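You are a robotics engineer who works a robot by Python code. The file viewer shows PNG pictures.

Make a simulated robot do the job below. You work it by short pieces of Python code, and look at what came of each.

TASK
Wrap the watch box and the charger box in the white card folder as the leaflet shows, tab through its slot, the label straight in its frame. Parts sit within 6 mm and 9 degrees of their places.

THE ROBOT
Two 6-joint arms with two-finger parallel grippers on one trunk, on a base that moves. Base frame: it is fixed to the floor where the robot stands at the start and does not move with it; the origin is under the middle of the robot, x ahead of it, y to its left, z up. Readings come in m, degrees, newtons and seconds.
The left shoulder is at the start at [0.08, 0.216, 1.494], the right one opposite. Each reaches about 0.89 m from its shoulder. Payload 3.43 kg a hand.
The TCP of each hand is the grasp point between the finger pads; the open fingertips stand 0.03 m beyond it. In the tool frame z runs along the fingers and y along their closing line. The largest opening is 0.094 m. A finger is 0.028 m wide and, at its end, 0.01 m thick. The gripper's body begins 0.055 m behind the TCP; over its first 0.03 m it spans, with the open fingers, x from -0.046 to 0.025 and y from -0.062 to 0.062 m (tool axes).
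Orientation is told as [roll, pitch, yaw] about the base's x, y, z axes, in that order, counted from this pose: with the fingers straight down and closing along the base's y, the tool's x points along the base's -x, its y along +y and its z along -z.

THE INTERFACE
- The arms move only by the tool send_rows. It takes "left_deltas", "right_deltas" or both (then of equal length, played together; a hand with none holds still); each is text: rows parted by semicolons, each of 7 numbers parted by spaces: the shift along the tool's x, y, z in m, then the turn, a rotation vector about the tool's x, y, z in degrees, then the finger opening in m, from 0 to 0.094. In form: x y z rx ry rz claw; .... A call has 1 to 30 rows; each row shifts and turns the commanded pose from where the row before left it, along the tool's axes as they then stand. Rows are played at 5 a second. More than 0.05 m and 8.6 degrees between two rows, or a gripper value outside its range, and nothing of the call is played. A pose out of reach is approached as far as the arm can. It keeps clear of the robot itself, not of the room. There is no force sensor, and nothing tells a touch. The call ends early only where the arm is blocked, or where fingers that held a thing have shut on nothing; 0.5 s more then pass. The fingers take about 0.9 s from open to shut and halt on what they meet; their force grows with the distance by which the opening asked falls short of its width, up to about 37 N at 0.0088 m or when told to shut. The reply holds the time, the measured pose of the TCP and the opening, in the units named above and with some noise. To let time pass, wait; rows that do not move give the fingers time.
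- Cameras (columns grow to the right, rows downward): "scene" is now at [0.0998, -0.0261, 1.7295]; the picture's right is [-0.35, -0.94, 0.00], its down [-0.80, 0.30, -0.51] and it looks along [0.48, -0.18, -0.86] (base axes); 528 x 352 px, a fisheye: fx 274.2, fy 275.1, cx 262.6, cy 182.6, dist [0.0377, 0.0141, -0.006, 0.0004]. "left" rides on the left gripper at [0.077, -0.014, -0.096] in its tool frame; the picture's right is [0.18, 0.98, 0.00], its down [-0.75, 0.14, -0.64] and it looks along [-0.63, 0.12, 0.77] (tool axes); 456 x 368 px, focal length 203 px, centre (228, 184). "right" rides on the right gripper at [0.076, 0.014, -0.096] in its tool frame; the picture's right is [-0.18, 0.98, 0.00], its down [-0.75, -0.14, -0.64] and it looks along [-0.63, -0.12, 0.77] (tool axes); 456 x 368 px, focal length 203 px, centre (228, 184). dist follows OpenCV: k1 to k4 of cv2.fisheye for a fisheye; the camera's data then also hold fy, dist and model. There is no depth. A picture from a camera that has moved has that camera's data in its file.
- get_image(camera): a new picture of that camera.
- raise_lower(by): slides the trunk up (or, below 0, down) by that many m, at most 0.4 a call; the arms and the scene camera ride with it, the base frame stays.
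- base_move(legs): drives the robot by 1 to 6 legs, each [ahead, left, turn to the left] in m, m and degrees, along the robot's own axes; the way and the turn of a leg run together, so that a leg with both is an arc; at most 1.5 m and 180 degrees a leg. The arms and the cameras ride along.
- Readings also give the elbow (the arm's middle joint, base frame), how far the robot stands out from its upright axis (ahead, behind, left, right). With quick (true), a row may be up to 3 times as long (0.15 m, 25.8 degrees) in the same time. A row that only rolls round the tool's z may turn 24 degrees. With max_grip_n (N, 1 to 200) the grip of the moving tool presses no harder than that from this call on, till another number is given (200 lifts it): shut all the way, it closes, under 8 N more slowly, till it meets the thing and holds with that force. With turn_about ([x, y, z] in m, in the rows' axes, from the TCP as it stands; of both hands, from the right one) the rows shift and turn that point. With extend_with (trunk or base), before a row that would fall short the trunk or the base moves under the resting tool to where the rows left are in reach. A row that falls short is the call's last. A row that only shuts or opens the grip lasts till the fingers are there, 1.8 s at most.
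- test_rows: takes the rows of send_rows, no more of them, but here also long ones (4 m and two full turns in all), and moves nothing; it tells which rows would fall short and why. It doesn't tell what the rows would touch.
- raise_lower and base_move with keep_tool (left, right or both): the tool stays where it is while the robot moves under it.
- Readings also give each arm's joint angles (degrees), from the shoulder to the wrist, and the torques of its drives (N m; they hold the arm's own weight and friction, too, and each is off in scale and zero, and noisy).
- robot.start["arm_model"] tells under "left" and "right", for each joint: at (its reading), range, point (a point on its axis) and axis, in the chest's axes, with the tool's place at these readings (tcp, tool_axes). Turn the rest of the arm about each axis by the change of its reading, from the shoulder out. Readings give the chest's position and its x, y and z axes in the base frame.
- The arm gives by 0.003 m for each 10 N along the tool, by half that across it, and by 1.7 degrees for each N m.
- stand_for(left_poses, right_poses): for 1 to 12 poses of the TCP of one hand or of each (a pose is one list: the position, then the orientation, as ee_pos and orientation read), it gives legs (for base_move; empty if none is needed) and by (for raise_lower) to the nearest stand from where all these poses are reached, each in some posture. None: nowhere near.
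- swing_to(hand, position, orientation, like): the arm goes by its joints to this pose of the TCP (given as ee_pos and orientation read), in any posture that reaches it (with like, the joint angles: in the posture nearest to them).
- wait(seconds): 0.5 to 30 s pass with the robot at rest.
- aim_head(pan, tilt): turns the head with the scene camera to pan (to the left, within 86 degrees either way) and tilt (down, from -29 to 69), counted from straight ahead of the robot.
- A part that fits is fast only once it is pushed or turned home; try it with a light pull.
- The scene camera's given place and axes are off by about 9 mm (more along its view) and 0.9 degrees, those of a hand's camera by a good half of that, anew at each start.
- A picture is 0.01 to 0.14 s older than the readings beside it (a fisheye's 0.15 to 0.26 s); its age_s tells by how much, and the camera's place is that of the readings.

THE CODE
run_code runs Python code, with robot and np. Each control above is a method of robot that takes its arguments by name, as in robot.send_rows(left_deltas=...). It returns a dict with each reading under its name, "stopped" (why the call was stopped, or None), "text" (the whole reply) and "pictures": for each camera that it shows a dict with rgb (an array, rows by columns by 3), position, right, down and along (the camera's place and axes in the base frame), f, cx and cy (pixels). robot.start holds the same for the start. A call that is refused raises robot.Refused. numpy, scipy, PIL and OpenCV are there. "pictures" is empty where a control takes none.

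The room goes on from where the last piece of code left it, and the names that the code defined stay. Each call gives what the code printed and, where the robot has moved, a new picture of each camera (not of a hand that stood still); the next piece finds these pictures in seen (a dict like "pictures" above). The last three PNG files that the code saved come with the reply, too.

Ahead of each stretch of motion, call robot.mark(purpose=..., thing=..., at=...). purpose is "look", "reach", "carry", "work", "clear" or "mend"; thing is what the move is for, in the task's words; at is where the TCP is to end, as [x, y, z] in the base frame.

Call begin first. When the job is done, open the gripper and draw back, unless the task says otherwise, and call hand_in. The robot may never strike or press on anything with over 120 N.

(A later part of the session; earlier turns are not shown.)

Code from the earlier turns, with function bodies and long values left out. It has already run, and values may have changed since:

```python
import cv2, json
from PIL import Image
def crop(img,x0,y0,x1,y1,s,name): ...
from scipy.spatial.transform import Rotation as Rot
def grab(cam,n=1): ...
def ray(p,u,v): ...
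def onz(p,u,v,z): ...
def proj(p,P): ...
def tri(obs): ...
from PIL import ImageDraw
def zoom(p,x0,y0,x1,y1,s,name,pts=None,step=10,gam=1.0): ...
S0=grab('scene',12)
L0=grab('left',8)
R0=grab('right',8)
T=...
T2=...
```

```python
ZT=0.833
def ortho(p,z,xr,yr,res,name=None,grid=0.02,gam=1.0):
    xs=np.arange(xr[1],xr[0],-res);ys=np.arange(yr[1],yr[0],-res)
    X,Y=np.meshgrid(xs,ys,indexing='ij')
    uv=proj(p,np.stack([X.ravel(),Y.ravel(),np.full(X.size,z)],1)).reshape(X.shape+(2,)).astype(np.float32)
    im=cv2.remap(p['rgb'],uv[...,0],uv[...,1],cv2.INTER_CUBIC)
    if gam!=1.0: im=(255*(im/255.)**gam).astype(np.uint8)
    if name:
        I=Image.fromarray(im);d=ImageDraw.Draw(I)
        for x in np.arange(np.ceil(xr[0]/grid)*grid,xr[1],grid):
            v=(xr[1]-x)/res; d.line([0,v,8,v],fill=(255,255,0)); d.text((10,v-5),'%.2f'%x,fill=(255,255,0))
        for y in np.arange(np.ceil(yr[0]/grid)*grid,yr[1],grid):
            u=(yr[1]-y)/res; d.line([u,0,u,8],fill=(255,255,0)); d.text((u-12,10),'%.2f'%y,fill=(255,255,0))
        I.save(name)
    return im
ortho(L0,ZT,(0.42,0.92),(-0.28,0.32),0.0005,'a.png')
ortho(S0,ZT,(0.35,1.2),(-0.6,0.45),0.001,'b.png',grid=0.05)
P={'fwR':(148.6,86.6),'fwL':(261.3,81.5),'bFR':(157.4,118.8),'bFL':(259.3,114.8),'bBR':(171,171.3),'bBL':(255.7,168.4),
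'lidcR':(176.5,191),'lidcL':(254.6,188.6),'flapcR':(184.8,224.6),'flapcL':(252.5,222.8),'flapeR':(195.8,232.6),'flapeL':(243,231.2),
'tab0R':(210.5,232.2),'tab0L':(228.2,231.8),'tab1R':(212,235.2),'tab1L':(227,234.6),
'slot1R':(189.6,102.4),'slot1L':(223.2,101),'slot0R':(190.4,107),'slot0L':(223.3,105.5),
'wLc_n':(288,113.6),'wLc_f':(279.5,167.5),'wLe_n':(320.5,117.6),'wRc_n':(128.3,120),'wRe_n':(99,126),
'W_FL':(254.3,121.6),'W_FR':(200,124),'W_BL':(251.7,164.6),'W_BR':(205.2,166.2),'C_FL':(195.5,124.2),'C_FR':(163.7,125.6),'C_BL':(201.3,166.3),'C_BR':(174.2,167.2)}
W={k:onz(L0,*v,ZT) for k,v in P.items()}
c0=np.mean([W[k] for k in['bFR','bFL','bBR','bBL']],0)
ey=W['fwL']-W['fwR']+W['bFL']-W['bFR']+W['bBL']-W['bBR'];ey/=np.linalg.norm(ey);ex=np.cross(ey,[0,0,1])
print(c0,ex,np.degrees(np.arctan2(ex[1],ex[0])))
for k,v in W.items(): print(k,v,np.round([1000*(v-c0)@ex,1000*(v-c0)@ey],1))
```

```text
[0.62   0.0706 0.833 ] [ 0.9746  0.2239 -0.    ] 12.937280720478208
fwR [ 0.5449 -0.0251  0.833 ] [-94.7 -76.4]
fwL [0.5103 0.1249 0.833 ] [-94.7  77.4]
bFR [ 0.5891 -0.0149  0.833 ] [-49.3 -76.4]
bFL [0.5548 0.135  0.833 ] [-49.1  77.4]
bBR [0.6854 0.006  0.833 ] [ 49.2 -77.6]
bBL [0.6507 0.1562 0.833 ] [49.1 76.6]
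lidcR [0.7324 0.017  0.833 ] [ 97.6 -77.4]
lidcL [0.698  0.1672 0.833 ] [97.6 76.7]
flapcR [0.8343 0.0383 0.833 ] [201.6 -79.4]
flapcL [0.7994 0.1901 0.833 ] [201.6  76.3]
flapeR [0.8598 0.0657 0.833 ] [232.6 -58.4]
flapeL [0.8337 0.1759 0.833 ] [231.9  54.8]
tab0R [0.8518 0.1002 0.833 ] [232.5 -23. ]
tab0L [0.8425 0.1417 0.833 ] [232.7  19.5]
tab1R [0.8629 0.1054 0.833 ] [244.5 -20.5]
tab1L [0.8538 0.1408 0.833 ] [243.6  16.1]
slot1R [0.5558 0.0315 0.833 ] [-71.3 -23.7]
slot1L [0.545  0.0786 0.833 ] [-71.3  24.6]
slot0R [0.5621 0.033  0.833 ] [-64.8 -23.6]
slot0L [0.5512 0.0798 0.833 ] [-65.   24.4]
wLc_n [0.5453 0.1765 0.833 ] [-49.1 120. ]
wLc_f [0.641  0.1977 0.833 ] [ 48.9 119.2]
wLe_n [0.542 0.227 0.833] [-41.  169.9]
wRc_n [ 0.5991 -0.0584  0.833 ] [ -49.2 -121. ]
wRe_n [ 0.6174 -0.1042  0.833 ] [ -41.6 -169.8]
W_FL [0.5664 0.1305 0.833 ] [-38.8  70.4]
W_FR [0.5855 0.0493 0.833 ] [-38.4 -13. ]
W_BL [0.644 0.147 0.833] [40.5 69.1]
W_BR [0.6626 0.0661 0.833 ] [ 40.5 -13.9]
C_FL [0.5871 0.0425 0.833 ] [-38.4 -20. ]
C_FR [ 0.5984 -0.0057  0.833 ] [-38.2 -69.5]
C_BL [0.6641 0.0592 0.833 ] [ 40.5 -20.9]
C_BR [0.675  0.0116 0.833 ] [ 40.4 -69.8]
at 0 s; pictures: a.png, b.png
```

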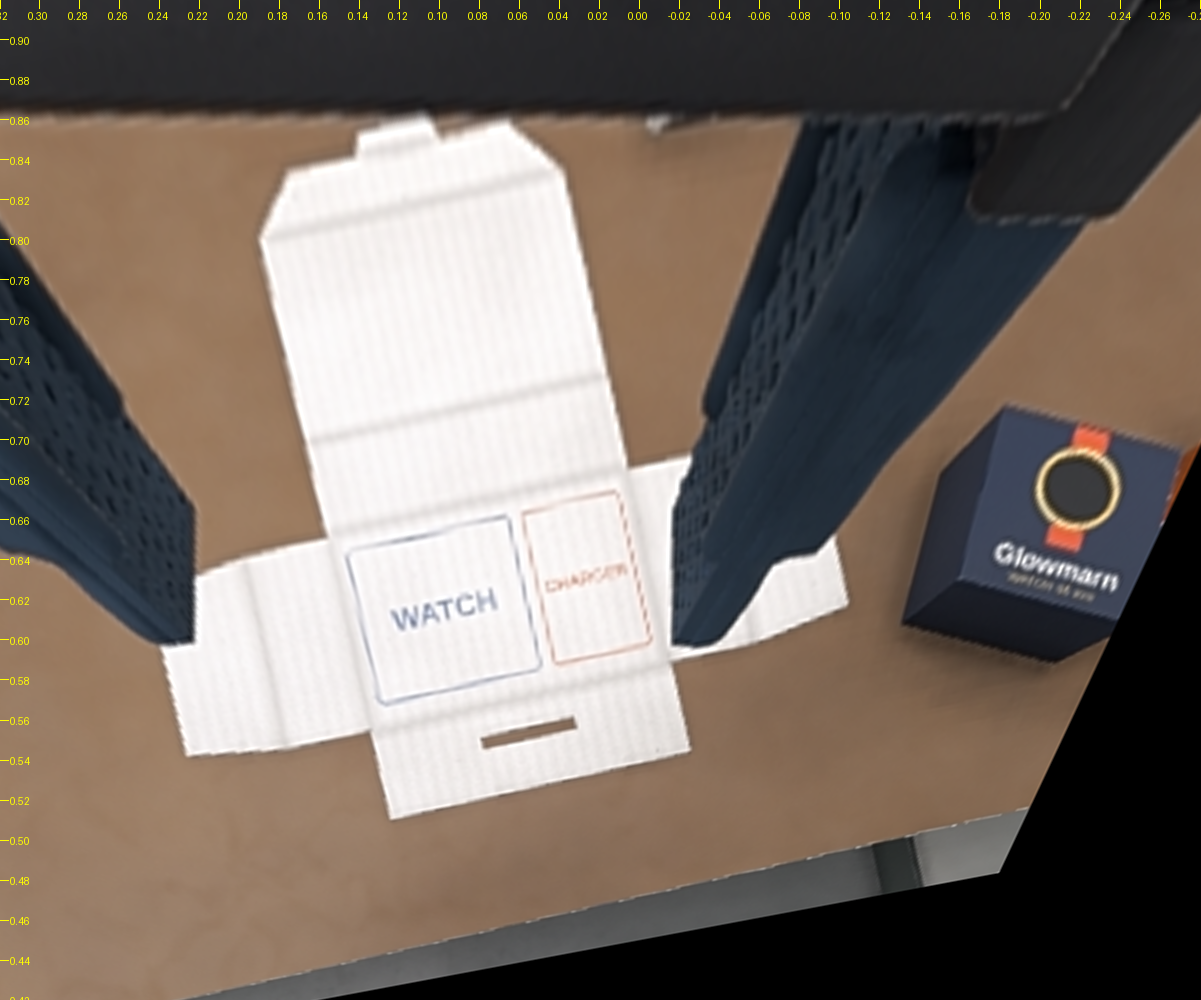

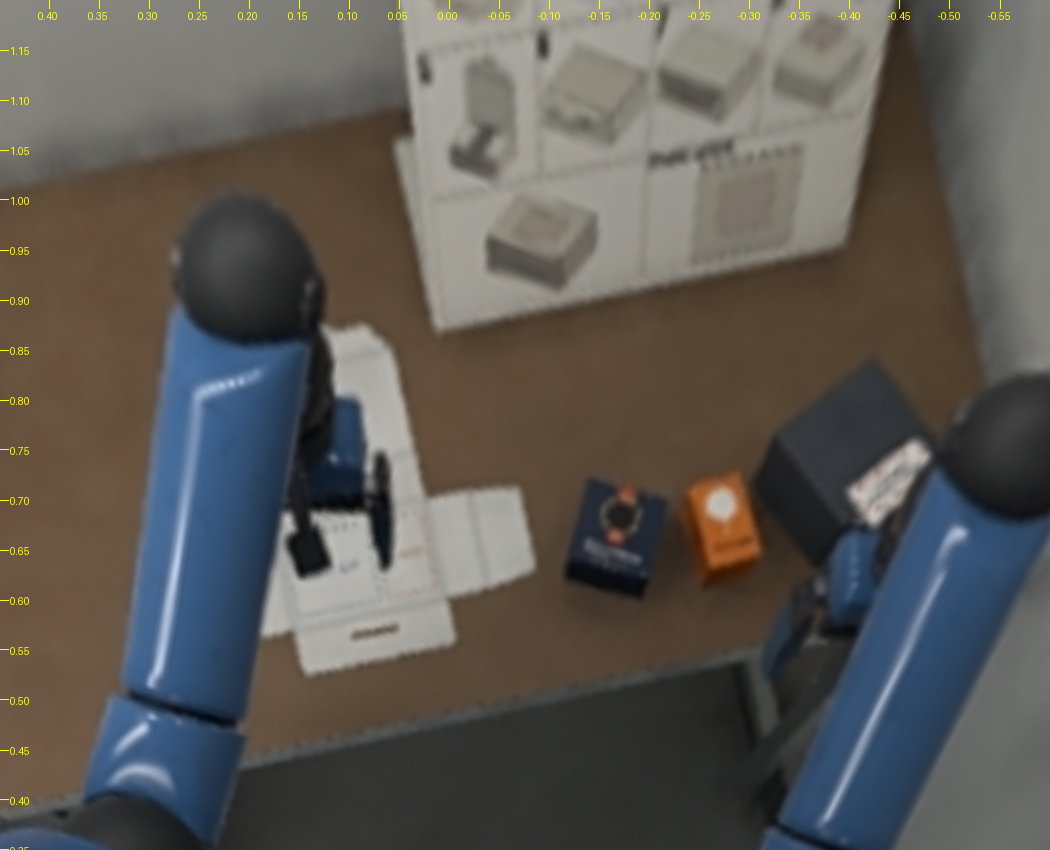

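```python
from scipy.optimize import least_squares
AM=robot.start['arm_model']
R_DOWN=np.diag([-1.,1,-1])
def ori2R(o): return Rot.from_euler('xyz',o,degrees=True).as_matrix()@R_DOWN
def R2ori(R): return Rot.from_matrix(R@R_DOWN.T).as_euler('xyz',degrees=True)
def fk(h,q,full=False):
    m=AM[h];R=np.eye(3);t=np.zeros(3);pts=[]
    for i in range(7):
        a=np.array(m['axis'][i]);p=np.array(m['point'][i]);pts.append(R@p+t)
        if i==2: continue
        a=a/np.linalg.norm(a)
        Ri=Rot.from_rotvec(a*np.radians(q[i]-m['at'][i])).as_matrix()
        t=t+R@(p-Ri@p);R=R@Ri
    out=(R@np.array(m['tcp'])+t, R@np.array(m['tool_axes']).T)
    return out+(pts,) if full else out
JI=[0,1,3,4,5,6]
def ik(h,p,R,chest,q0):
    cp,cR=chest;pl=cR.T@(np.array(p)-cp);Rl=cR.T@R
    rg=np.array(AM[h]['range'])[JI]
    def f(x):
        q=np.zeros(7);q[JI]=x;a,b=fk(h,q)
        return np.r_[(a-pl)*1000,np.degrees(Rot.from_matrix(b@Rl.T).as_rotvec())*2]
    x0=np.clip(np.array(q0,float)[JI],rg[:,0]+.01,rg[:,1]-.01)
    s=least_squares(f,x0,bounds=(rg[:,0],rg[:,1]),max_nfev=60)
    q=np.zeros(7);q[JI]=s.x
    return q,np.linalg.norm(s.fun)
# scene camera correction from folder points
cor=[((213,209.3),W['fwR']),((176.3,230.3),W['fwL']),((228.3,186.3),W['wRe_n']),((196.2,180),W['bBR']),((207.5,200),W['bFR']),((170.6,220.3),W['bFL']),((180.8,153.7),W['flapcR']),
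((235.8,186),onz(L0,79.5,117,.832)),((256.8,184.2),onz(L0,16.5,93.8,.832)),((270.7,177.5),onz(R0,274.5,170,.832)),((295.5,164.5),onz(R0,215.5,187.2,.832))]
def adj(p,x):
    q=dict(p);B=np.stack([p['right'],p['down'],p['along']],1)
    B2=B@Rot.from_rotvec(np.radians(x[3:6])).as_matrix()
    q['position']=p['position']+B@x[:3]/1000;q['right'],q['down'],q['along']=B2.T
    return q
s=least_squares(lambda x:np.r_[(proj(adj(S0,x),[c[1] for c in cor])-[c[0] for c in cor]).ravel()/0.7,x[:3]/8,x[3:]/0.8],np.zeros(6))
XS=s.x;print(XS,s.fun)
S0c=adj(S0,XS)
for k,v in {'leaf BL':(190,148),'leaf BR':(272,109),'table back R':(266,77),'wall R1':(305,115),'wall R2':(290,100),'edge1':(197,238),'edge2':(290,184),'foot back L':(173,121)}.items():
    X=onz(S0c,*v,.832);print(k,X,(X-c0)@ex,(X-c0)@ey)
for k,v in {'edge':(162,176),'edge2':(455,69),'wall':(146,230),'wall2':(165,247),'disp FL':(215.5,187.2),'disp BL':(253,211.5),'chFL':(274.5,170),'chFR':(249.5,179.3)}.items():
    X=onz(R0,*v,.832);print(k,X,(X-c0)@ex,(X-c0)@ey)
def height(p,bot,top,zb=.832):
    B=onz(p,*bot,zb);zs=np.linspace(0,.3,3001);e=[np.linalg.norm(proj(p,B+[0,0,z])[0]-top) for z in zs];return zs[np.argmin(e)],min(e)
print('watch h',height(L0,(79.5,117),(64,127.3)),height(L0,(79.5,157),(65.7,170)),'ch h',height(R0,(274.5,170),(278.3,183.2)),'disp h',height(R0,(215.5,187.2),(213,214.5)),height(R0,(253,211.5),(256.5,239)))
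for z in(.912,.92):
  print([onz(R0,*v,z) for v in[(190.3,211.5),(216.8,226.6),(190,246.8),(165,234)]])
for z in (1.0,1.05,1.1): print(z,[((onz(S0c,*v,z)-c0)@np.c_[ex,ey]) for v in[(162.5,80.5),(255,46.5)]])
```

```text
[ 4.463   0.4583 -4.3156 -0.2773  1.0299 -0.1556] [ 0.312  -0.3245  0.0348 -0.2199 -0.6101 -0.126  -0.4909  0.7014 -0.2218 -0.3888  0.671  -0.2698 -0.4921  0.4401 -0.8116  0.3011 -0.8301 -0.0303  1.424
 -0.2325  1.2338  0.2405  0.5579  0.0573 -0.5395 -0.3466  1.2874 -0.1945]
leaf BL [ 0.851 -0.007  0.832] 0.20780859224662543 -0.1273494415676858
leaf BR [ 0.9419 -0.4162  0.832 ] 0.2047768652458996 -0.5465220616681119
table back R [ 1.1777 -0.4786  0.832 ] 0.42056001094894374 -0.6601065356187718
wall R1 [ 0.856 -0.546  0.832] 0.09193466197196674 -0.6537205609497733
wall R2 [ 0.9715 -0.5222  0.832 ] 0.2098616697160934 -0.6564090214714928
edge1 [0.4578 0.0607 0.832 ] -0.16026646369842457 0.02671305409810748
edge2 [ 0.5447 -0.3296  0.832 ] -0.1629792867217029 -0.3731304634123243
foot back L [1.0376 0.0363 0.832 ] 0.3993268828663797 -0.12695801166035928
edge [ 0.5722 -0.4821  0.832 ] -0.17031757144894624 -0.5279596881414836
edge2 [ 0.4755 -0.0367  0.832 ] -0.1648899392017511 -0.07218906407650658
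wall [ 0.7188 -0.5829  0.832 ] -0.05003598335233976 -0.6589926540583027
wall2 [ 0.7946 -0.5654  0.832 ] 0.027777647760486527 -0.6589749949338105
disp FL [ 0.6175 -0.3899  0.832 ] -0.10556459192138767 -0.44827535093355975
disp BL [ 0.7006 -0.3253  0.832 ] -0.010103565618256809 -0.40386287317960734
chFL [ 0.5967 -0.2749  0.832 ] -0.10007358766126936 -0.331519378867736
chFR [ 0.61   -0.3223  0.832 ] -0.09774601942222909 -0.38063749913550804
watch h (np.float64(0.0373), np.float64(0.37098555366690783)) (np.float64(0.0387), np.float64(0.2085709767318773)) ch h (np.float64(0.037599999999999995), np.float64(0.11935045565906578)) disp h (np.float64(0.0706), np.float64(0.4779586051320941)) (np.float64(0.07039999999999999), np.float64(0.05646416322676896))
[array([ 0.5934, -0.4217,  0.912 ]), array([ 0.6384, -0.3884,  0.912 ]), array([ 0.6887, -0.4522,  0.912 ]), array([ 0.6419, -0.4839,  0.912 ])]
[array([ 0.5852, -0.4179,  0.92  ]), array([ 0.6285, -0.3859,  0.92  ]), array([ 0.677 , -0.4473,  0.92  ]), array([ 0.632 , -0.4779,  0.92  ])]
1.0 [array([ 0.4901, -0.1533]), array([ 0.4776, -0.6289])]
1.05 [array([ 0.4203, -0.1415]), array([ 0.4086, -0.5846])]
1.1 [array([ 0.3505, -0.1297]), array([ 0.3397, -0.5404])]
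at 0 s; pictures: none, as the robot has not moved
```

```python
YAW=12.94
def F(u,v,z): return np.array([*(c0+u*ex+v*ey)[:2],z])
def FR(yaw=0,pitch=0,roll=0,spin=0):
    # pitch>0: fingers lean forward(+u); roll>0: fingers lean to +v; spin about the finger axis (ccw from above)
    return Rot.from_euler('z',YAW+yaw,degrees=True).as_matrix()@Rot.from_euler('xy',[roll,-pitch],degrees=True).as_matrix()@Rot.from_euler('z',spin,degrees=True).as_matrix()@R_DOWN
def pose(p,R): return [*map(float,p),*map(float,R2ori(R))]
lp=[pose(F(0,.17,.863),FR()),pose(F(.25,0,.863),FR()),pose(F(-.1,0,.863),FR())]
rp=[pose(F(0,-.17,.863),FR()),pose(F(-.06,-.36,.87),FR()),pose(F(-.1,0,.863),FR()),pose(F(0,0.03,.97),FR())]
print(robot.stand_for(left_poses=lp,right_poses=rp)['text'])
def chest_at(u,v,z): return (F(u,v,z),Rot.from_euler('z',YAW,degrees=True).as_matrix())
for st in[(-.46,-.05,1.38),(-.42,-.05,1.38),(-.40,-.08,1.36)]:
    print(st);ch=chest_at(*st)
    for h,n,p,R in[('left','wing',F(0,.17,.863),FR()),('left','tab',F(.25,0,.863),FR()),('left','front',F(-.1,0,.863),FR()),('left','up',F(0,0,1.0),FR()),('left','front45',F(-.08,0,.88),FR(pitch=50)),
      ('right','front45',F(-.08,0,.88),FR(pitch=50)),('right','up',F(-.05,-.25,.96),FR()),('right','look',F(.17,-.335,1.1),FR(pitch=55)),
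      ('right','label',F(-.13,-.51,.91),FR(yaw=23,pitch=90,spin=90)),('right','label2',F(-.13,-.51,.91),FR(yaw=23,pitch=90,spin=-90)),('right','lput',F(-.04,0,.91),FR(pitch=70,spin=90)),('right','lput2',F(-.04,0,.91),FR(pitch=70,spin=-90))]:
        print(h,n,*[np.round(x,0) for x in ik(h,p,R,ch,AM[h]['at'])])
```

```text
legs: None
by: None
(-0.46, -0.05, 1.38)
left wing [   1.    4.    0.  101.   -0. -105.   -1.] 0.0
left tab [-15.  57.   0.  12.  -0. -61.  15.] 21.0
left front [ -31.   -4.    0.  110.    0. -106.   31.] 0.0
left up [ -24.   10.    0.  117.   -0. -115.   24.] 26.0
left front45 [-49. -22.   0. 115. -41. -62.  58.] 0.0
right front45 [-62.  -9.   0. 104. -45. -73.  66.] 0.0
right up [  -3.   -3.    0.  126.    0. -115.    3.] 17.0
right look [ 10.  14.   0. 117.   9. -76.  -8.] 0.0
right label [  79.   -4.    0.   88.   81. -100. -172.] 36.0
right label2 [  79.   -1.    0.   78.   87. -102.  -13.] 0.0
right lput [-61.  -8.   0.  98. -67. -63. -11.] 0.0
right lput2 [-61.  -8.   0.  98. -67. -63. 169.] 0.0
(-0.42, -0.05, 1.38)
left wing [   1.   -2.    0.  108.   -0. -106.   -1.] 0.0
left tab [-16.  57.   0.  12.  -0. -69.  16.] 2.0
left front [ -35.  -10.    0.  115.    0. -106.   35.] 0.0
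left up [ -26.    4.    0.  125.   -0. -115.   26.] 29.0
left front45 [-58. -26.   0. 118. -45. -68.  67.] 0.0
right front45 [-69. -11.   0. 107. -47. -78.  72.] 0.0
right up [  -3.  -10.    0.  132.    0. -115.    3.] 17.0
right look [ 11.   9.   0. 124.  10. -79.  -9.] 0.0
right label [  86.   -5.    0.   88.   81. -107. -172.] 38.0
right label2 [  86.   -2.    0.   79.   86. -109.  -14.] 0.0
right lput [-68. -11.   0. 101. -69. -69.  -8.] 0.0
right lput2 [-68. -11.   0. 101. -68. -69. 172.] 0.0
(-0.4, -0.08, 1.36)
left wing [   6.   -4.    0.  114.   -0. -110.   -6.] 0.0
left tab [-13.  42.   0.  46.  -0. -88.  13.] 0.0
left front [ -32.  -14.    0.  123.    0. -109.   32.] 0.0
left up [ -23.   -1.    0.  134.   -0. -115.   23.] 37.0
left front45 [-58. -32.   0. 125. -45. -68.  66.] 0.0
right front45 [-74.  -8.   0. 107. -48. -84.  73.] 0.0
right up [ -10.  -13.    0.  139.    0. -115.   10.] 23.0
right look [  7.   8.   0. 130.   6. -83.  -5.] 0.0
right label [  89.   -9.    0.   95.   84. -112. -172.] 32.0
right label2 [  90.   -8.    0.   89.   86. -112.  -10.] 0.0
right lput [-73.  -8.   0. 101. -68. -76.  -9.] 0.0
right lput2 [-73.  -8.   0. 101. -68. -76. 171.] 0.0
at 0 s; pictures: scene
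```

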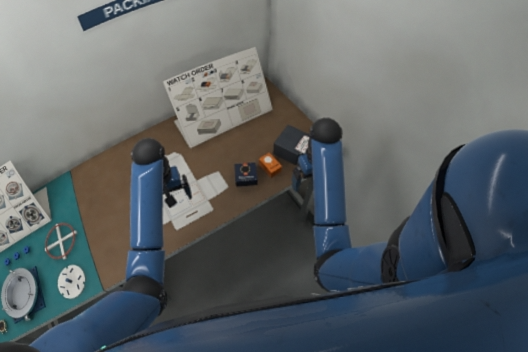

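```python
for u in (0,.1,.15,.2,.25,.3):
    print(u,robot.stand_for(left_poses=[pose(F(u,0,.863),FR())])['text'].replace('\n',' '))
print(robot.stand_for(left_poses=[lp[0],lp[2]],right_poses=rp)['text'])
print(robot.stand_for(left_poses=[lp[0],lp[2],pose(F(.25,0,.863),FR(pitch=30))],right_poses=rp)['text'])
```

```text
0 legs: [[0.075, 0.0, 0.0]] by: -0.2
0.1 legs: [[0.15, -0.075, 0.0]] by: -0.2
0.15 legs: [[0.225, 0.0, 0.0]] by: -0.2
0.2 legs: [[0.3, -0.075, 0.0]] by: -0.1
0.25 legs: [[0.3, 0.0, 0.0]] by: -0.2
0.3 legs: [[0.3, 0.0, 0.0], [0.0, 0.0, -15.0]] by: -0.2
legs: [[0.3, 0.075, 0.0]]
by: 0.0
legs: [[0.3, 0.075, 0.0]]
by: 0.0
at 0 s; pictures: scene
```

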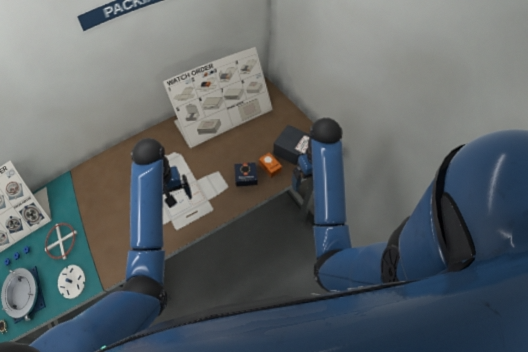

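```python
from scipy.spatial.transform import Slerp
def toF(p): d=np.array(p)-c0; return np.array([d@ex,d@ey,p[2]])
def show(r):
    print('t',r['time'],'stopped',r['stopped'])
    for h in('left','right'):
        if h+'_ee_pos' in r: print(h,'F',toF(r[h+'_ee_pos']),'ori',r[h+'_orientation'],'gap',r[h+'_finger_gap'],'q',r[h+'_joint angles'],'tq',r[h+'_joint torques'])
tgt=F(-.42,-.05,0)[:2];th=np.radians(YAW)
V=np.array([[np.sin(th),-(1-np.cos(th))],[1-np.cos(th),np.sin(th)]])/th
a,l=np.linalg.solve(V,tgt);print(tgt,a,l)
print(robot.get_image(camera='left').keys())
print([robot.get_image(camera='left')['pictures']['left']['position'] for i in range(4)])
robot.mark(purpose='reach',thing='watch box',at=list(map(float,F(.022,-.382,1.034))))
r=robot.base_move(legs=[[float(a),float(l),YAW]]);print(r['text'])
r=robot.aim_head(pan=0,tilt=65);show(r)
```

```text
[ 0.2219 -0.0722] 0.21276466222132367 -0.09692187311959996
dict_keys(['stopped', 'text', 'taken', 'pictures'])
[array([0.4499, 0.0677, 1.1321]), array([0.4499, 0.0677, 1.1321]), array([0.4499, 0.0677, 1.1321]), array([0.4499, 0.0677, 1.1321])]
time: 3.0
left_ee_pos: [0.7156, 0.1256, 1.035]
left_orientation: [0.0, 0.2, 13.0]
left_finger_gap: 0.0941
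left_joint angles: [-16.7, 19.3, 0.0, 91.2, 0.0, -110.5, 16.7]
left_joint torques: [0.48, 14.45, -0.26, 7.75, 0.18, -0.09, 0.08]
left_elbow: [0.4067, 0.1444, 1.1643]
right_ee_pos: [0.7286, -0.2967, 1.0347]
right_orientation: [0.0, 0.0, 13.0]
right_finger_gap: 0.0942
right_joint angles: [17.8, 6.5, 0.0, 108.7, 0.0, -115.1, -17.8]
right_joint torques: [0.51, 11.73, 0.02, 5.99, 0.08, -0.17, 0.06]
right_elbow: [0.4241, -0.2702, 1.1371]
trunk travel left (down, up): [-0.825, 0.015]
robot x, y, heading: [0.2182, -0.0725, 13.1]
stands out: [0.574, 0.388, 0.367, 0.394]
chest position: [0.2217, -0.0719, 1.4938]
chest axes: [[0.9745, 0.2245, -0.0011], [-0.2245, 0.9745, 0.0004], [0.0012, -0.0001, 1.0]]
head pan, tilt: [-20.5, 59.2]
t 4.3 stopped None
left F [0.1043 0.032  1.035 ] ori [0.0, 0.1, 13.0] gap 0.0941 q [-16.7, 19.3, 0.0, 91.2, 0.0, -110.5, 16.7] tq [0.57, 14.76, -0.23, 7.81, 0.17, -0.02, 0.06]
right F [ 0.0224 -0.3807  1.035 ] ori [0.0, 0.0, 13.0] gap 0.0942 q [17.8, 6.5, 0.0, 108.7, 0.0, -115.2, -17.8] tq [0.27, 11.27, 0.06, 6.16, 0.13, -0.13, 0.11]
at 4 s; pictures: scene, right, left
```

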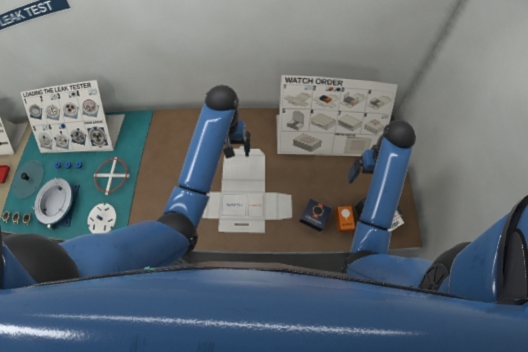

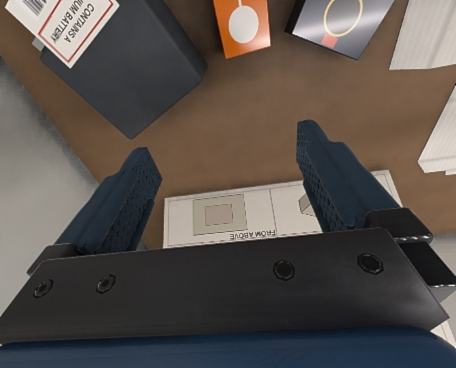

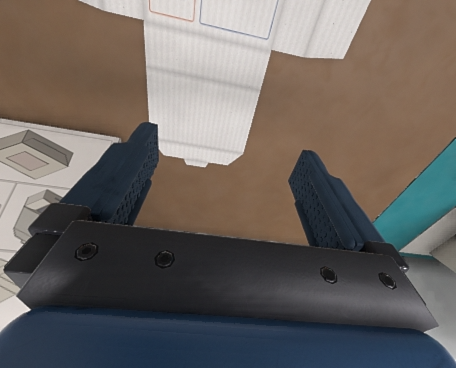

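```python
RD1=r
S1=grab('scene',6);L1=grab('left',4);R1=grab('right',4)
print(L1['position'],R1['position'],seen['left']['position'])
zoom(L1,70,0,380,180,4,'a.png')
zoom(R1,0,0,456,260,3,'b.png',step=20)
Image.fromarray(R1['rgb'][170:250,160:330][::-1,::-1]).resize((170*7,80*7),Image.BICUBIC).save('c.png')
```

```text
[0.6435 0.0946 1.1312] [ 0.6497 -0.2977  1.1299] [0.6435 0.0946 1.1312]
at 4 s; pictures: a.png, b.png, c.png
```

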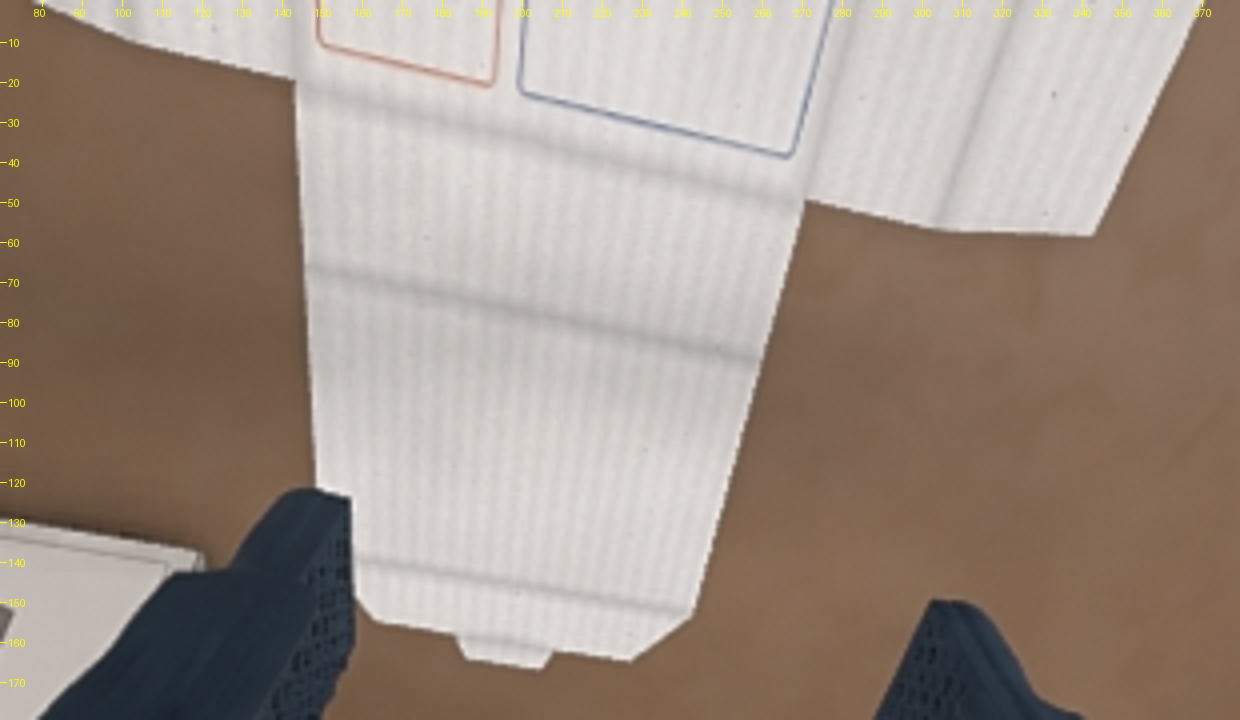

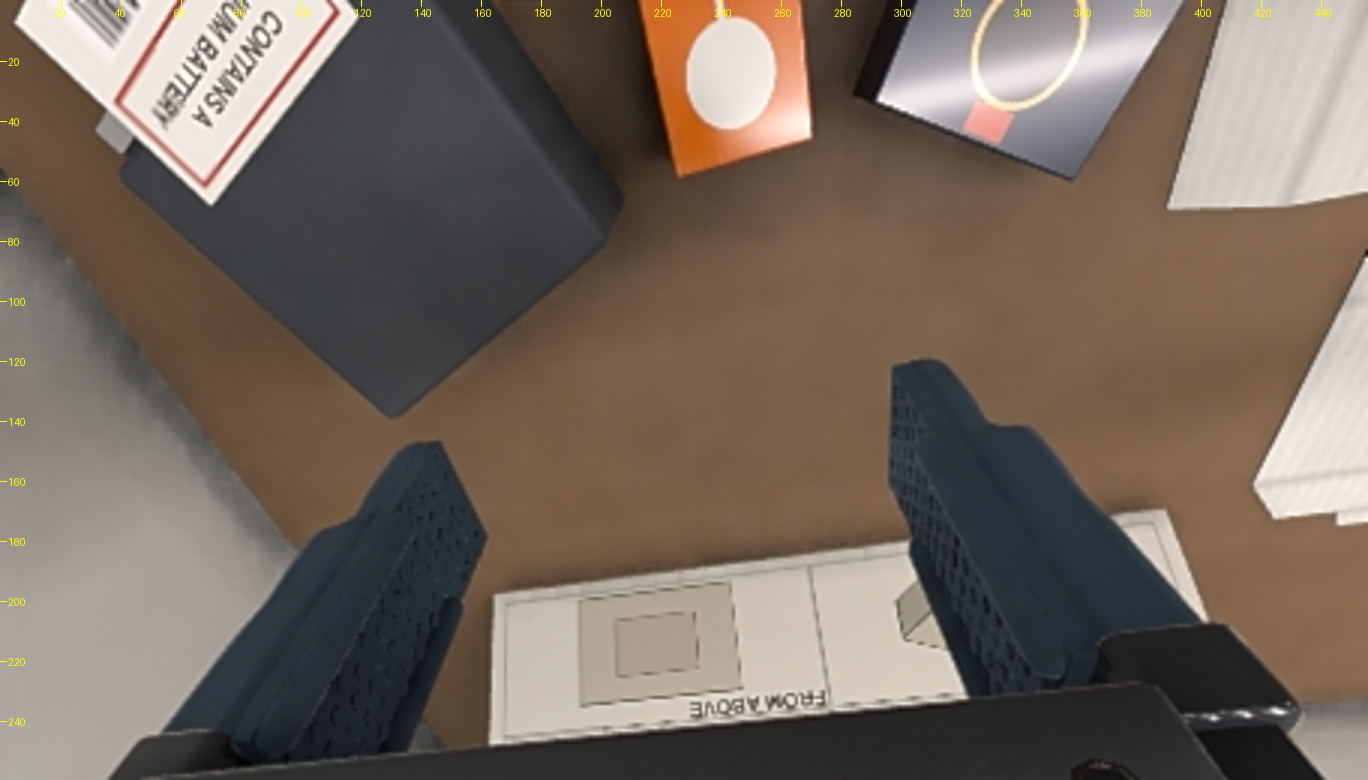

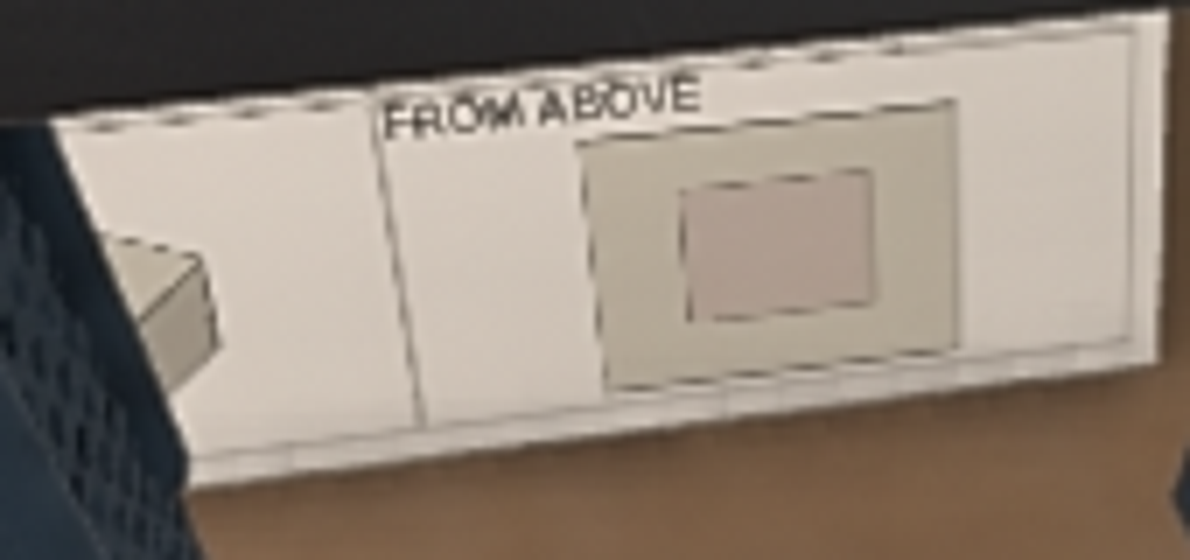

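```python
CMD={}
def sync(r,hs=('left','right')):
    for h in hs:
        g=CMD[h][2] if h in CMD else 0.094
        CMD[h]=(np.array(r[h+'_ee_pos'],float),ori2R(r[h+'_orientation']),g)
sync(RD1)
CAM={'left':(np.array([0.077,-0.014,-0.096]),np.array([[0.184,0.983,0],[-0.7538,0.1406,-0.642],[-0.631,0.118,0.767]])),
     'right':(np.array([0.076,0.014,-0.096]),np.array([[-0.184,0.983,0],[-0.7538,-0.1406,-0.642],[-0.631,-0.118,0.767]]))}
def vcam(h,p,R):
    t,A=CAM[h];return dict(position=p+R@t,right=R@A[0],down=R@A[1],along=R@A[2],f=203.1,cx=228,cy=184)
def ang(Ra,Rb): return np.degrees(np.linalg.norm(Rot.from_matrix(Ra.T@Rb).as_rotvec()))
def seg(a,b,n=None,ds=0.03,da=7.5,ease=False):
    if n is None:
        n=max(np.linalg.norm(b[0]-a[0])/ds,ang(a[1],b[1])/da)
        n=max(1,int(np.ceil(n-1e-6)))+(1 if ease else 0)
    sl=Slerp([0,1],Rot.from_matrix([a[1],b[1]]))
    w=np.ones(n)
    if ease and n>2: w[0]=w[-1]=.5
    ts=np.clip(np.cumsum(w)/w.sum(),0,1)
    return [(a[0]+(b[0]-a[0])*t,sl(t).as_matrix(),b[2]) for t in ts]
def path(h,wps,start=None,**k):
    out=[];a=start or CMD[h]
    for w in wps:
        kk=dict(k); 
        if len(w)>3: kk.update(w[3])
        b=(np.array(w[0],float),w[1],w[2]);out+=seg(a,b,**kk);a=b
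    return out
def smooth(h,wps,start=None,ds=0.03,da=7.5,n=None,blend=2):
    # polyline through waypoints with rounded corners, eased at both ends
    a=start or CMD[h];pts=[a]+[(np.array(w[0],float),w[1],w[2]) for w in wps]
    L=[max(np.linalg.norm(q[0]-p[0])/ds,ang(p[1],q[1])/da,1e-3) for p,q in zip(pts,pts[1:])]
    S=np.r_[0,np.cumsum(L)];N=n or int(np.ceil(S[-1]))+1
    w=np.ones(N)
    if N>2: w[0]=w[-1]=.5
    ss=np.cumsum(w)/w.sum()*S[-1];sl=Slerp(S,Rot.from_matrix([p[1] for p in pts]));Pp=np.array([p[0] for p in pts]);out=[]
    for s in ss:
        s=min(s,S[-1]);b=min(blend/2,s,S[-1]-s);q=s+np.linspace(-b,b,9)
        p=np.mean([[np.interp(x,S,Pp[:,i]) for i in range(3)] for x in q],0)
        out.append((p,sl(s).as_matrix(),pts[min(np.searchsorted(S,s-1e-9),len(pts)-1)][2]))
    return out
def rows(h,tr):
    a=CMD[h];o=[]
    for b in tr:
        d=a[1].T@(b[0]-a[0]);rv=np.degrees(Rot.from_matrix(a[1].T@b[1]).as_rotvec())
        o.append('%.5f %.5f %.5f %.3f %.3f %.3f %.4f'%(*d,*rv,b[2]));a=b
    return '; '.join(o)
LAST=RD1
def go(left=None,right=None,test=False,quiet=False,**kw):
    global LAST
    T={h:list(t) for h,t in(('left',left),('right',right)) if t}
    n=max(len(t) for t in T.values())
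    for t in T.values(): t+= [t[-1]]*(n-len(t))
    if test:
        print(robot.test_rows(**{h+'_deltas':rows(h,t[:30]) for h,t in T.items()})['text']);return
    for i in range(0,n,30):
        r=robot.send_rows(**{h+'_deltas':rows(h,t[i:i+30]) for h,t in T.items()},**kw);LAST=r
        for h,t in T.items(): CMD[h]=t[min(i+30,n)-1]
        if r['stopped']: print('STOPPED',r['text']);break
    if not quiet:
        print('t',r['time'],'rows',n)
        for h in T: rep(h)
    return r
def rep(h,r=None):
    r=r or LAST
    e=np.array(r[h+'_ee_pos'])-CMD[h][0]
    print(h,'F',toF(r[h+'_ee_pos']),'err mm',np.round([e@ex*1e3,e@ey*1e3,e[2]*1e3],1),'ang',round(ang(ori2R(r[h+'_orientation']),CMD[h][1]),2),'gap',r[h+'_finger_gap'],'q',r[h+'_joint angles'],'tq',r[h+'_joint torques'])
def chest_now(): return (np.array(LAST['chest position']),np.array(LAST['chest axes']).T)
def check(h,tr,ch=None,q=None,every=1,pr=True):
    ch=ch or chest_now();q=LAST[h+'_joint angles'] if q is None else q;Q=[];E=[]
    for p,R,g in tr[::every]+[tr[-1]]:
        q,e=ik(h,p,R,ch,q);Q.append(q);E.append(e)
    Q=np.array(Q)
    if pr: print(h,'n',len(tr),'maxerr',round(max(E),1),'at',int(np.argmax(E))*every,'min',Q.min(0).round(0),'max',Q.max(0).round(0),'step',np.abs(np.diff(Q,axis=0)).max().round(0))
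    return Q[-1]
print(tri([(R1,164,197),(S1,378,155)]) if 0 else '',[toF(onz(R1,*v,.832)) for v in[(164,197.2),(388,169.3)]])
def leaf(a,b): return F(.206+.135*b,-.127-.42*a,.833+.265*b)
for (u,z,pi) in[(.15,1.12,60),(.17,1.15,55),(.12,1.12,62),(.14,1.18,52)]:
    c=vcam('right',F(u,-.335,z),FR(pitch=pi,spin=8))
    print(u,z,pi,toF(c['position']),proj(c,[leaf(a,b) for b in(.34,.62,.9) for a in(0.02,.5,.98)]).round(0).tolist())
```

```text
[array([ 0.2024, -0.5448,  0.832 ]), array([ 0.2108, -0.1209,  0.832 ])]
0.15 1.12 60 [ 0.0283 -0.3317  1.1011] [[442.0, -60.0], [220.0, -45.0], [11.0, -31.0], [400.0, 50.0], [225.0, 59.0], [59.0, 68.0], [372.0, 121.0], [228.0, 127.0], [90.0, 133.0]]
0.17 1.15 55 [ 0.0471 -0.3317  1.1418] [[447.0, -90.0], [219.0, -74.0], [6.0, -58.0], [407.0, 28.0], [224.0, 38.0], [50.0, 48.0], [380.0, 107.0], [228.0, 114.0], [81.0, 121.0]]
0.12 1.12 62 [-0.001  -0.3317  1.0969] [[420.0, -42.0], [221.0, -29.0], [34.0, -17.0], [384.0, 55.0], [226.0, 63.0], [74.0, 71.0], [360.0, 119.0], [228.0, 124.0], [101.0, 130.0]]
0.14 1.18 52 [ 0.0168 -0.3317  1.1783] [[406.0, -64.0], [221.0, -52.0], [45.0, -40.0], [382.0, 31.0], [225.0, 39.0], [75.0, 48.0], [364.0, 100.0], [228.0, 107.0], [97.0, 112.0]]
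at 4 s; pictures: none, as the robot has not moved
```

```python
pl,Rl=F(.10,-.335,1.10),FR(pitch=54,spin=8)
c=vcam('right',pl,Rl);print(proj(c,[leaf(a,b) for b in(.34,.62,.9) for a in(0.02,.5,.98)]).round(0).tolist())
tr=smooth('right',[(pl,Rl,.094)],n=13);tl=smooth('left',[(F(0,.2,1.03),FR(spin=-90),.094)])
check('right',tr);check('left',tl)
robot.mark(purpose='look',thing='leaflet',at=pl.tolist())
go(tl,tr)
R2=grab('right',6);L2=grab('left',4);RD2=LAST
def rect_leaf(p,name,a0=0,a1=1,b0=0.3,b1=1,Wd=1500):
    H=int(Wd*(b1-b0)*.297/((a1-a0)*.42));A,B=np.meshgrid(np.linspace(a0,a1,Wd),np.linspace(b1,b0,H))
    o=leaf(0,0);X=o+A.reshape(-1,1)*(leaf(1,0)-o)+B.reshape(-1,1)*(leaf(0,1)-o)
    uv=proj(p,X).reshape(H,Wd,2).astype(np.float32);Image.fromarray(cv2.remap(p['rgb'],uv[...,0],uv[...,1],cv2.INTER_CUBIC)).save(name)
rect_leaf(R2,'a.png',-0.02,.52,Wd=1200);rect_leaf(R2,'b.png',.48,1.02,Wd=1200)
```

```text
[[384.0, 29.0], [225.0, 38.0], [73.0, 46.0], [364.0, 99.0], [228.0, 106.0], [96.0, 112.0], [349.0, 152.0], [230.0, 157.0], [114.0, 161.0]]
right n 13 maxerr 0.0 at 3 min [  14.  -10.    0.  110.    1. -114.  -23.] max [ 17.   6.   0. 123.  13. -61. -17.] step 6.0
left n 14 maxerr 1.0 at 14 min [ -16.    0.    0.   92.   -0. -115.  -96.] max [   6.   18.    0.  115.    0. -111.   13.] step 9.0
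t 7.5 rows 14
left F [0.     0.2019 1.0295] err mm [ 0.   1.9 -0.5] ang 0.5 gap 0.0941 q [6.1, 0.4, 0.0, 115.0, 0.3, -115.0, -96.0] tq [0.56, 8.12, -0.35, 7.9, 0.03, -0.08, 0.12]
right F [ 0.099  -0.3357  1.1005] err mm [-1.  -0.7  0.5] ang 0.08 gap 0.0942 q [14.4, -9.5, 0.0, 122.6, 13.3, -60.6, -23.1] tq [-0.04, 6.98, 0.42, 6.92, 0.22, 0.94, 0.1]
at 7 s; pictures: scene, right, left, a.png, b.png
```

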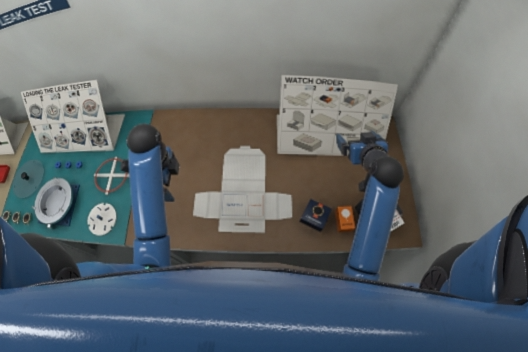

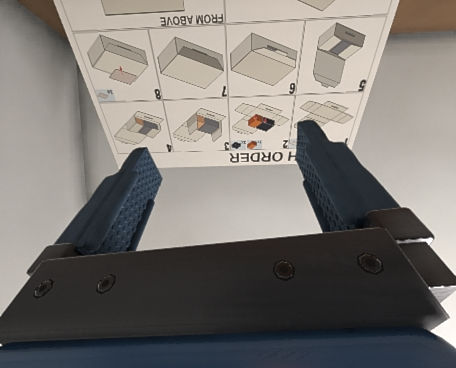

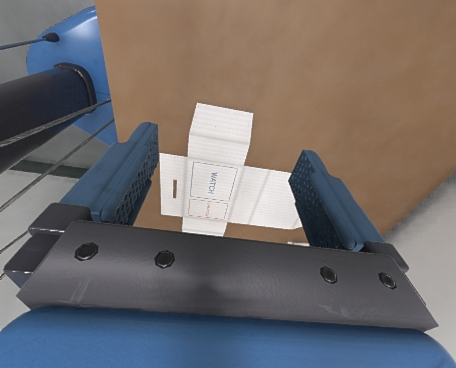

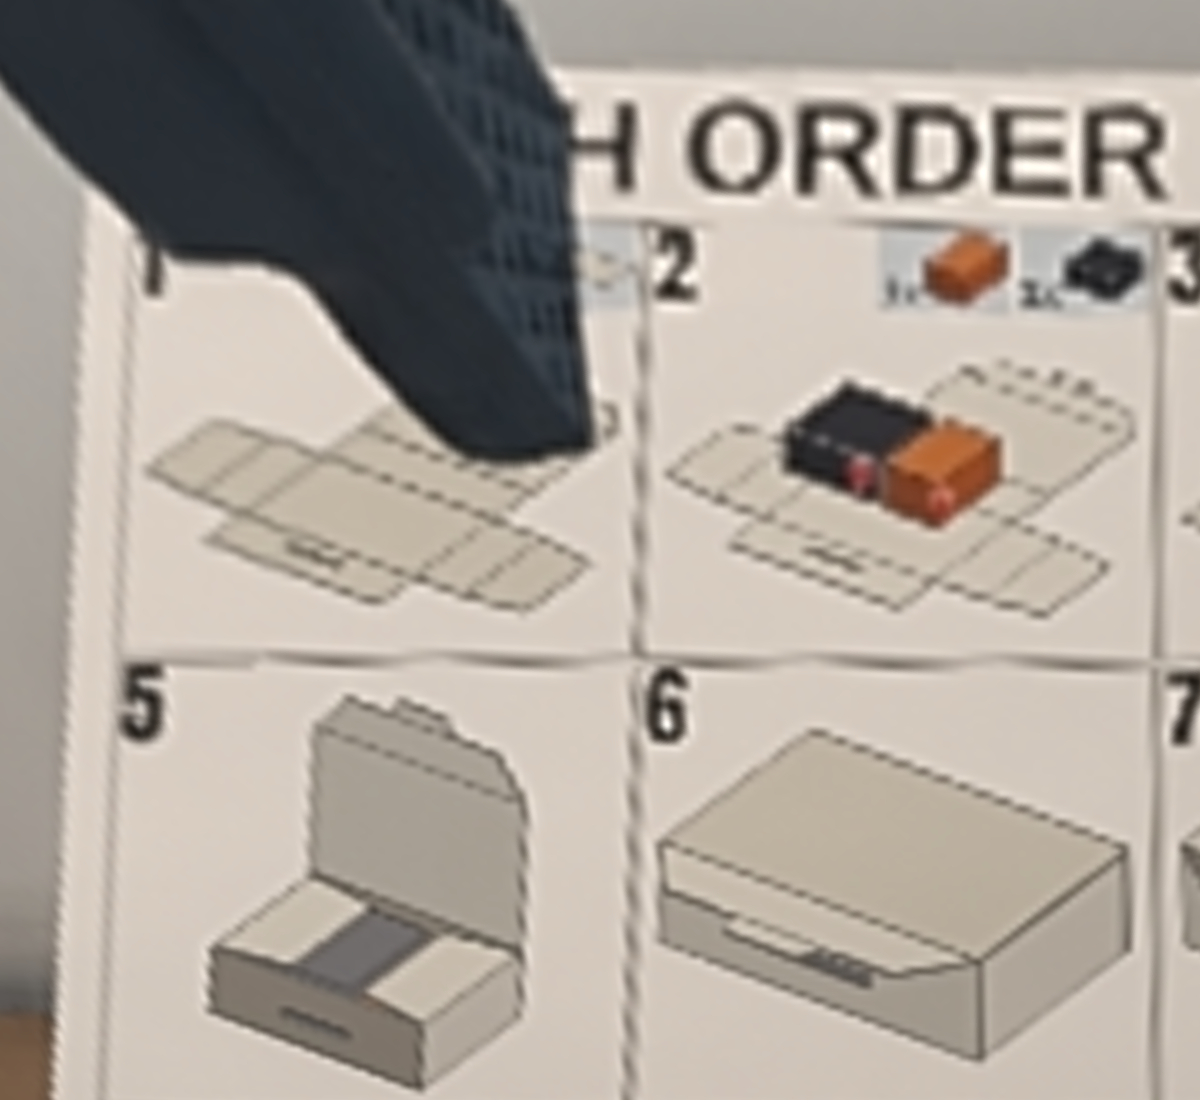

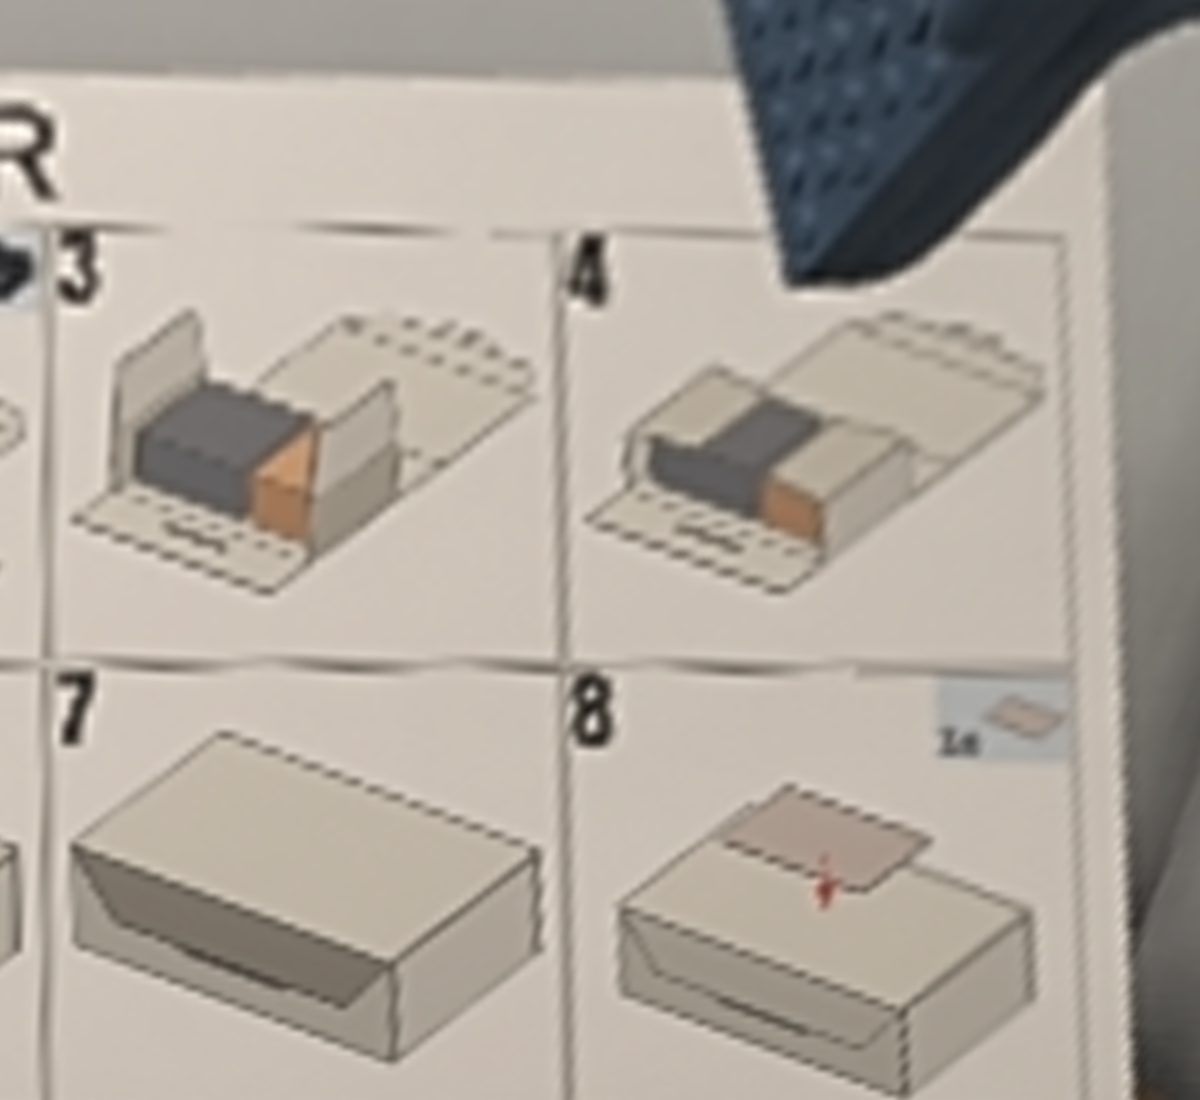

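```python
zoom(L2,150,95,310,245,8,'a.png')
S2=grab('scene',8)
zoom(S2,185,138,305,240,10,'b.png')
zoom(R1,376,0,456,185,6,'c.png')
```

```text
at 7 s; pictures: a.png, b.png, c.png
```

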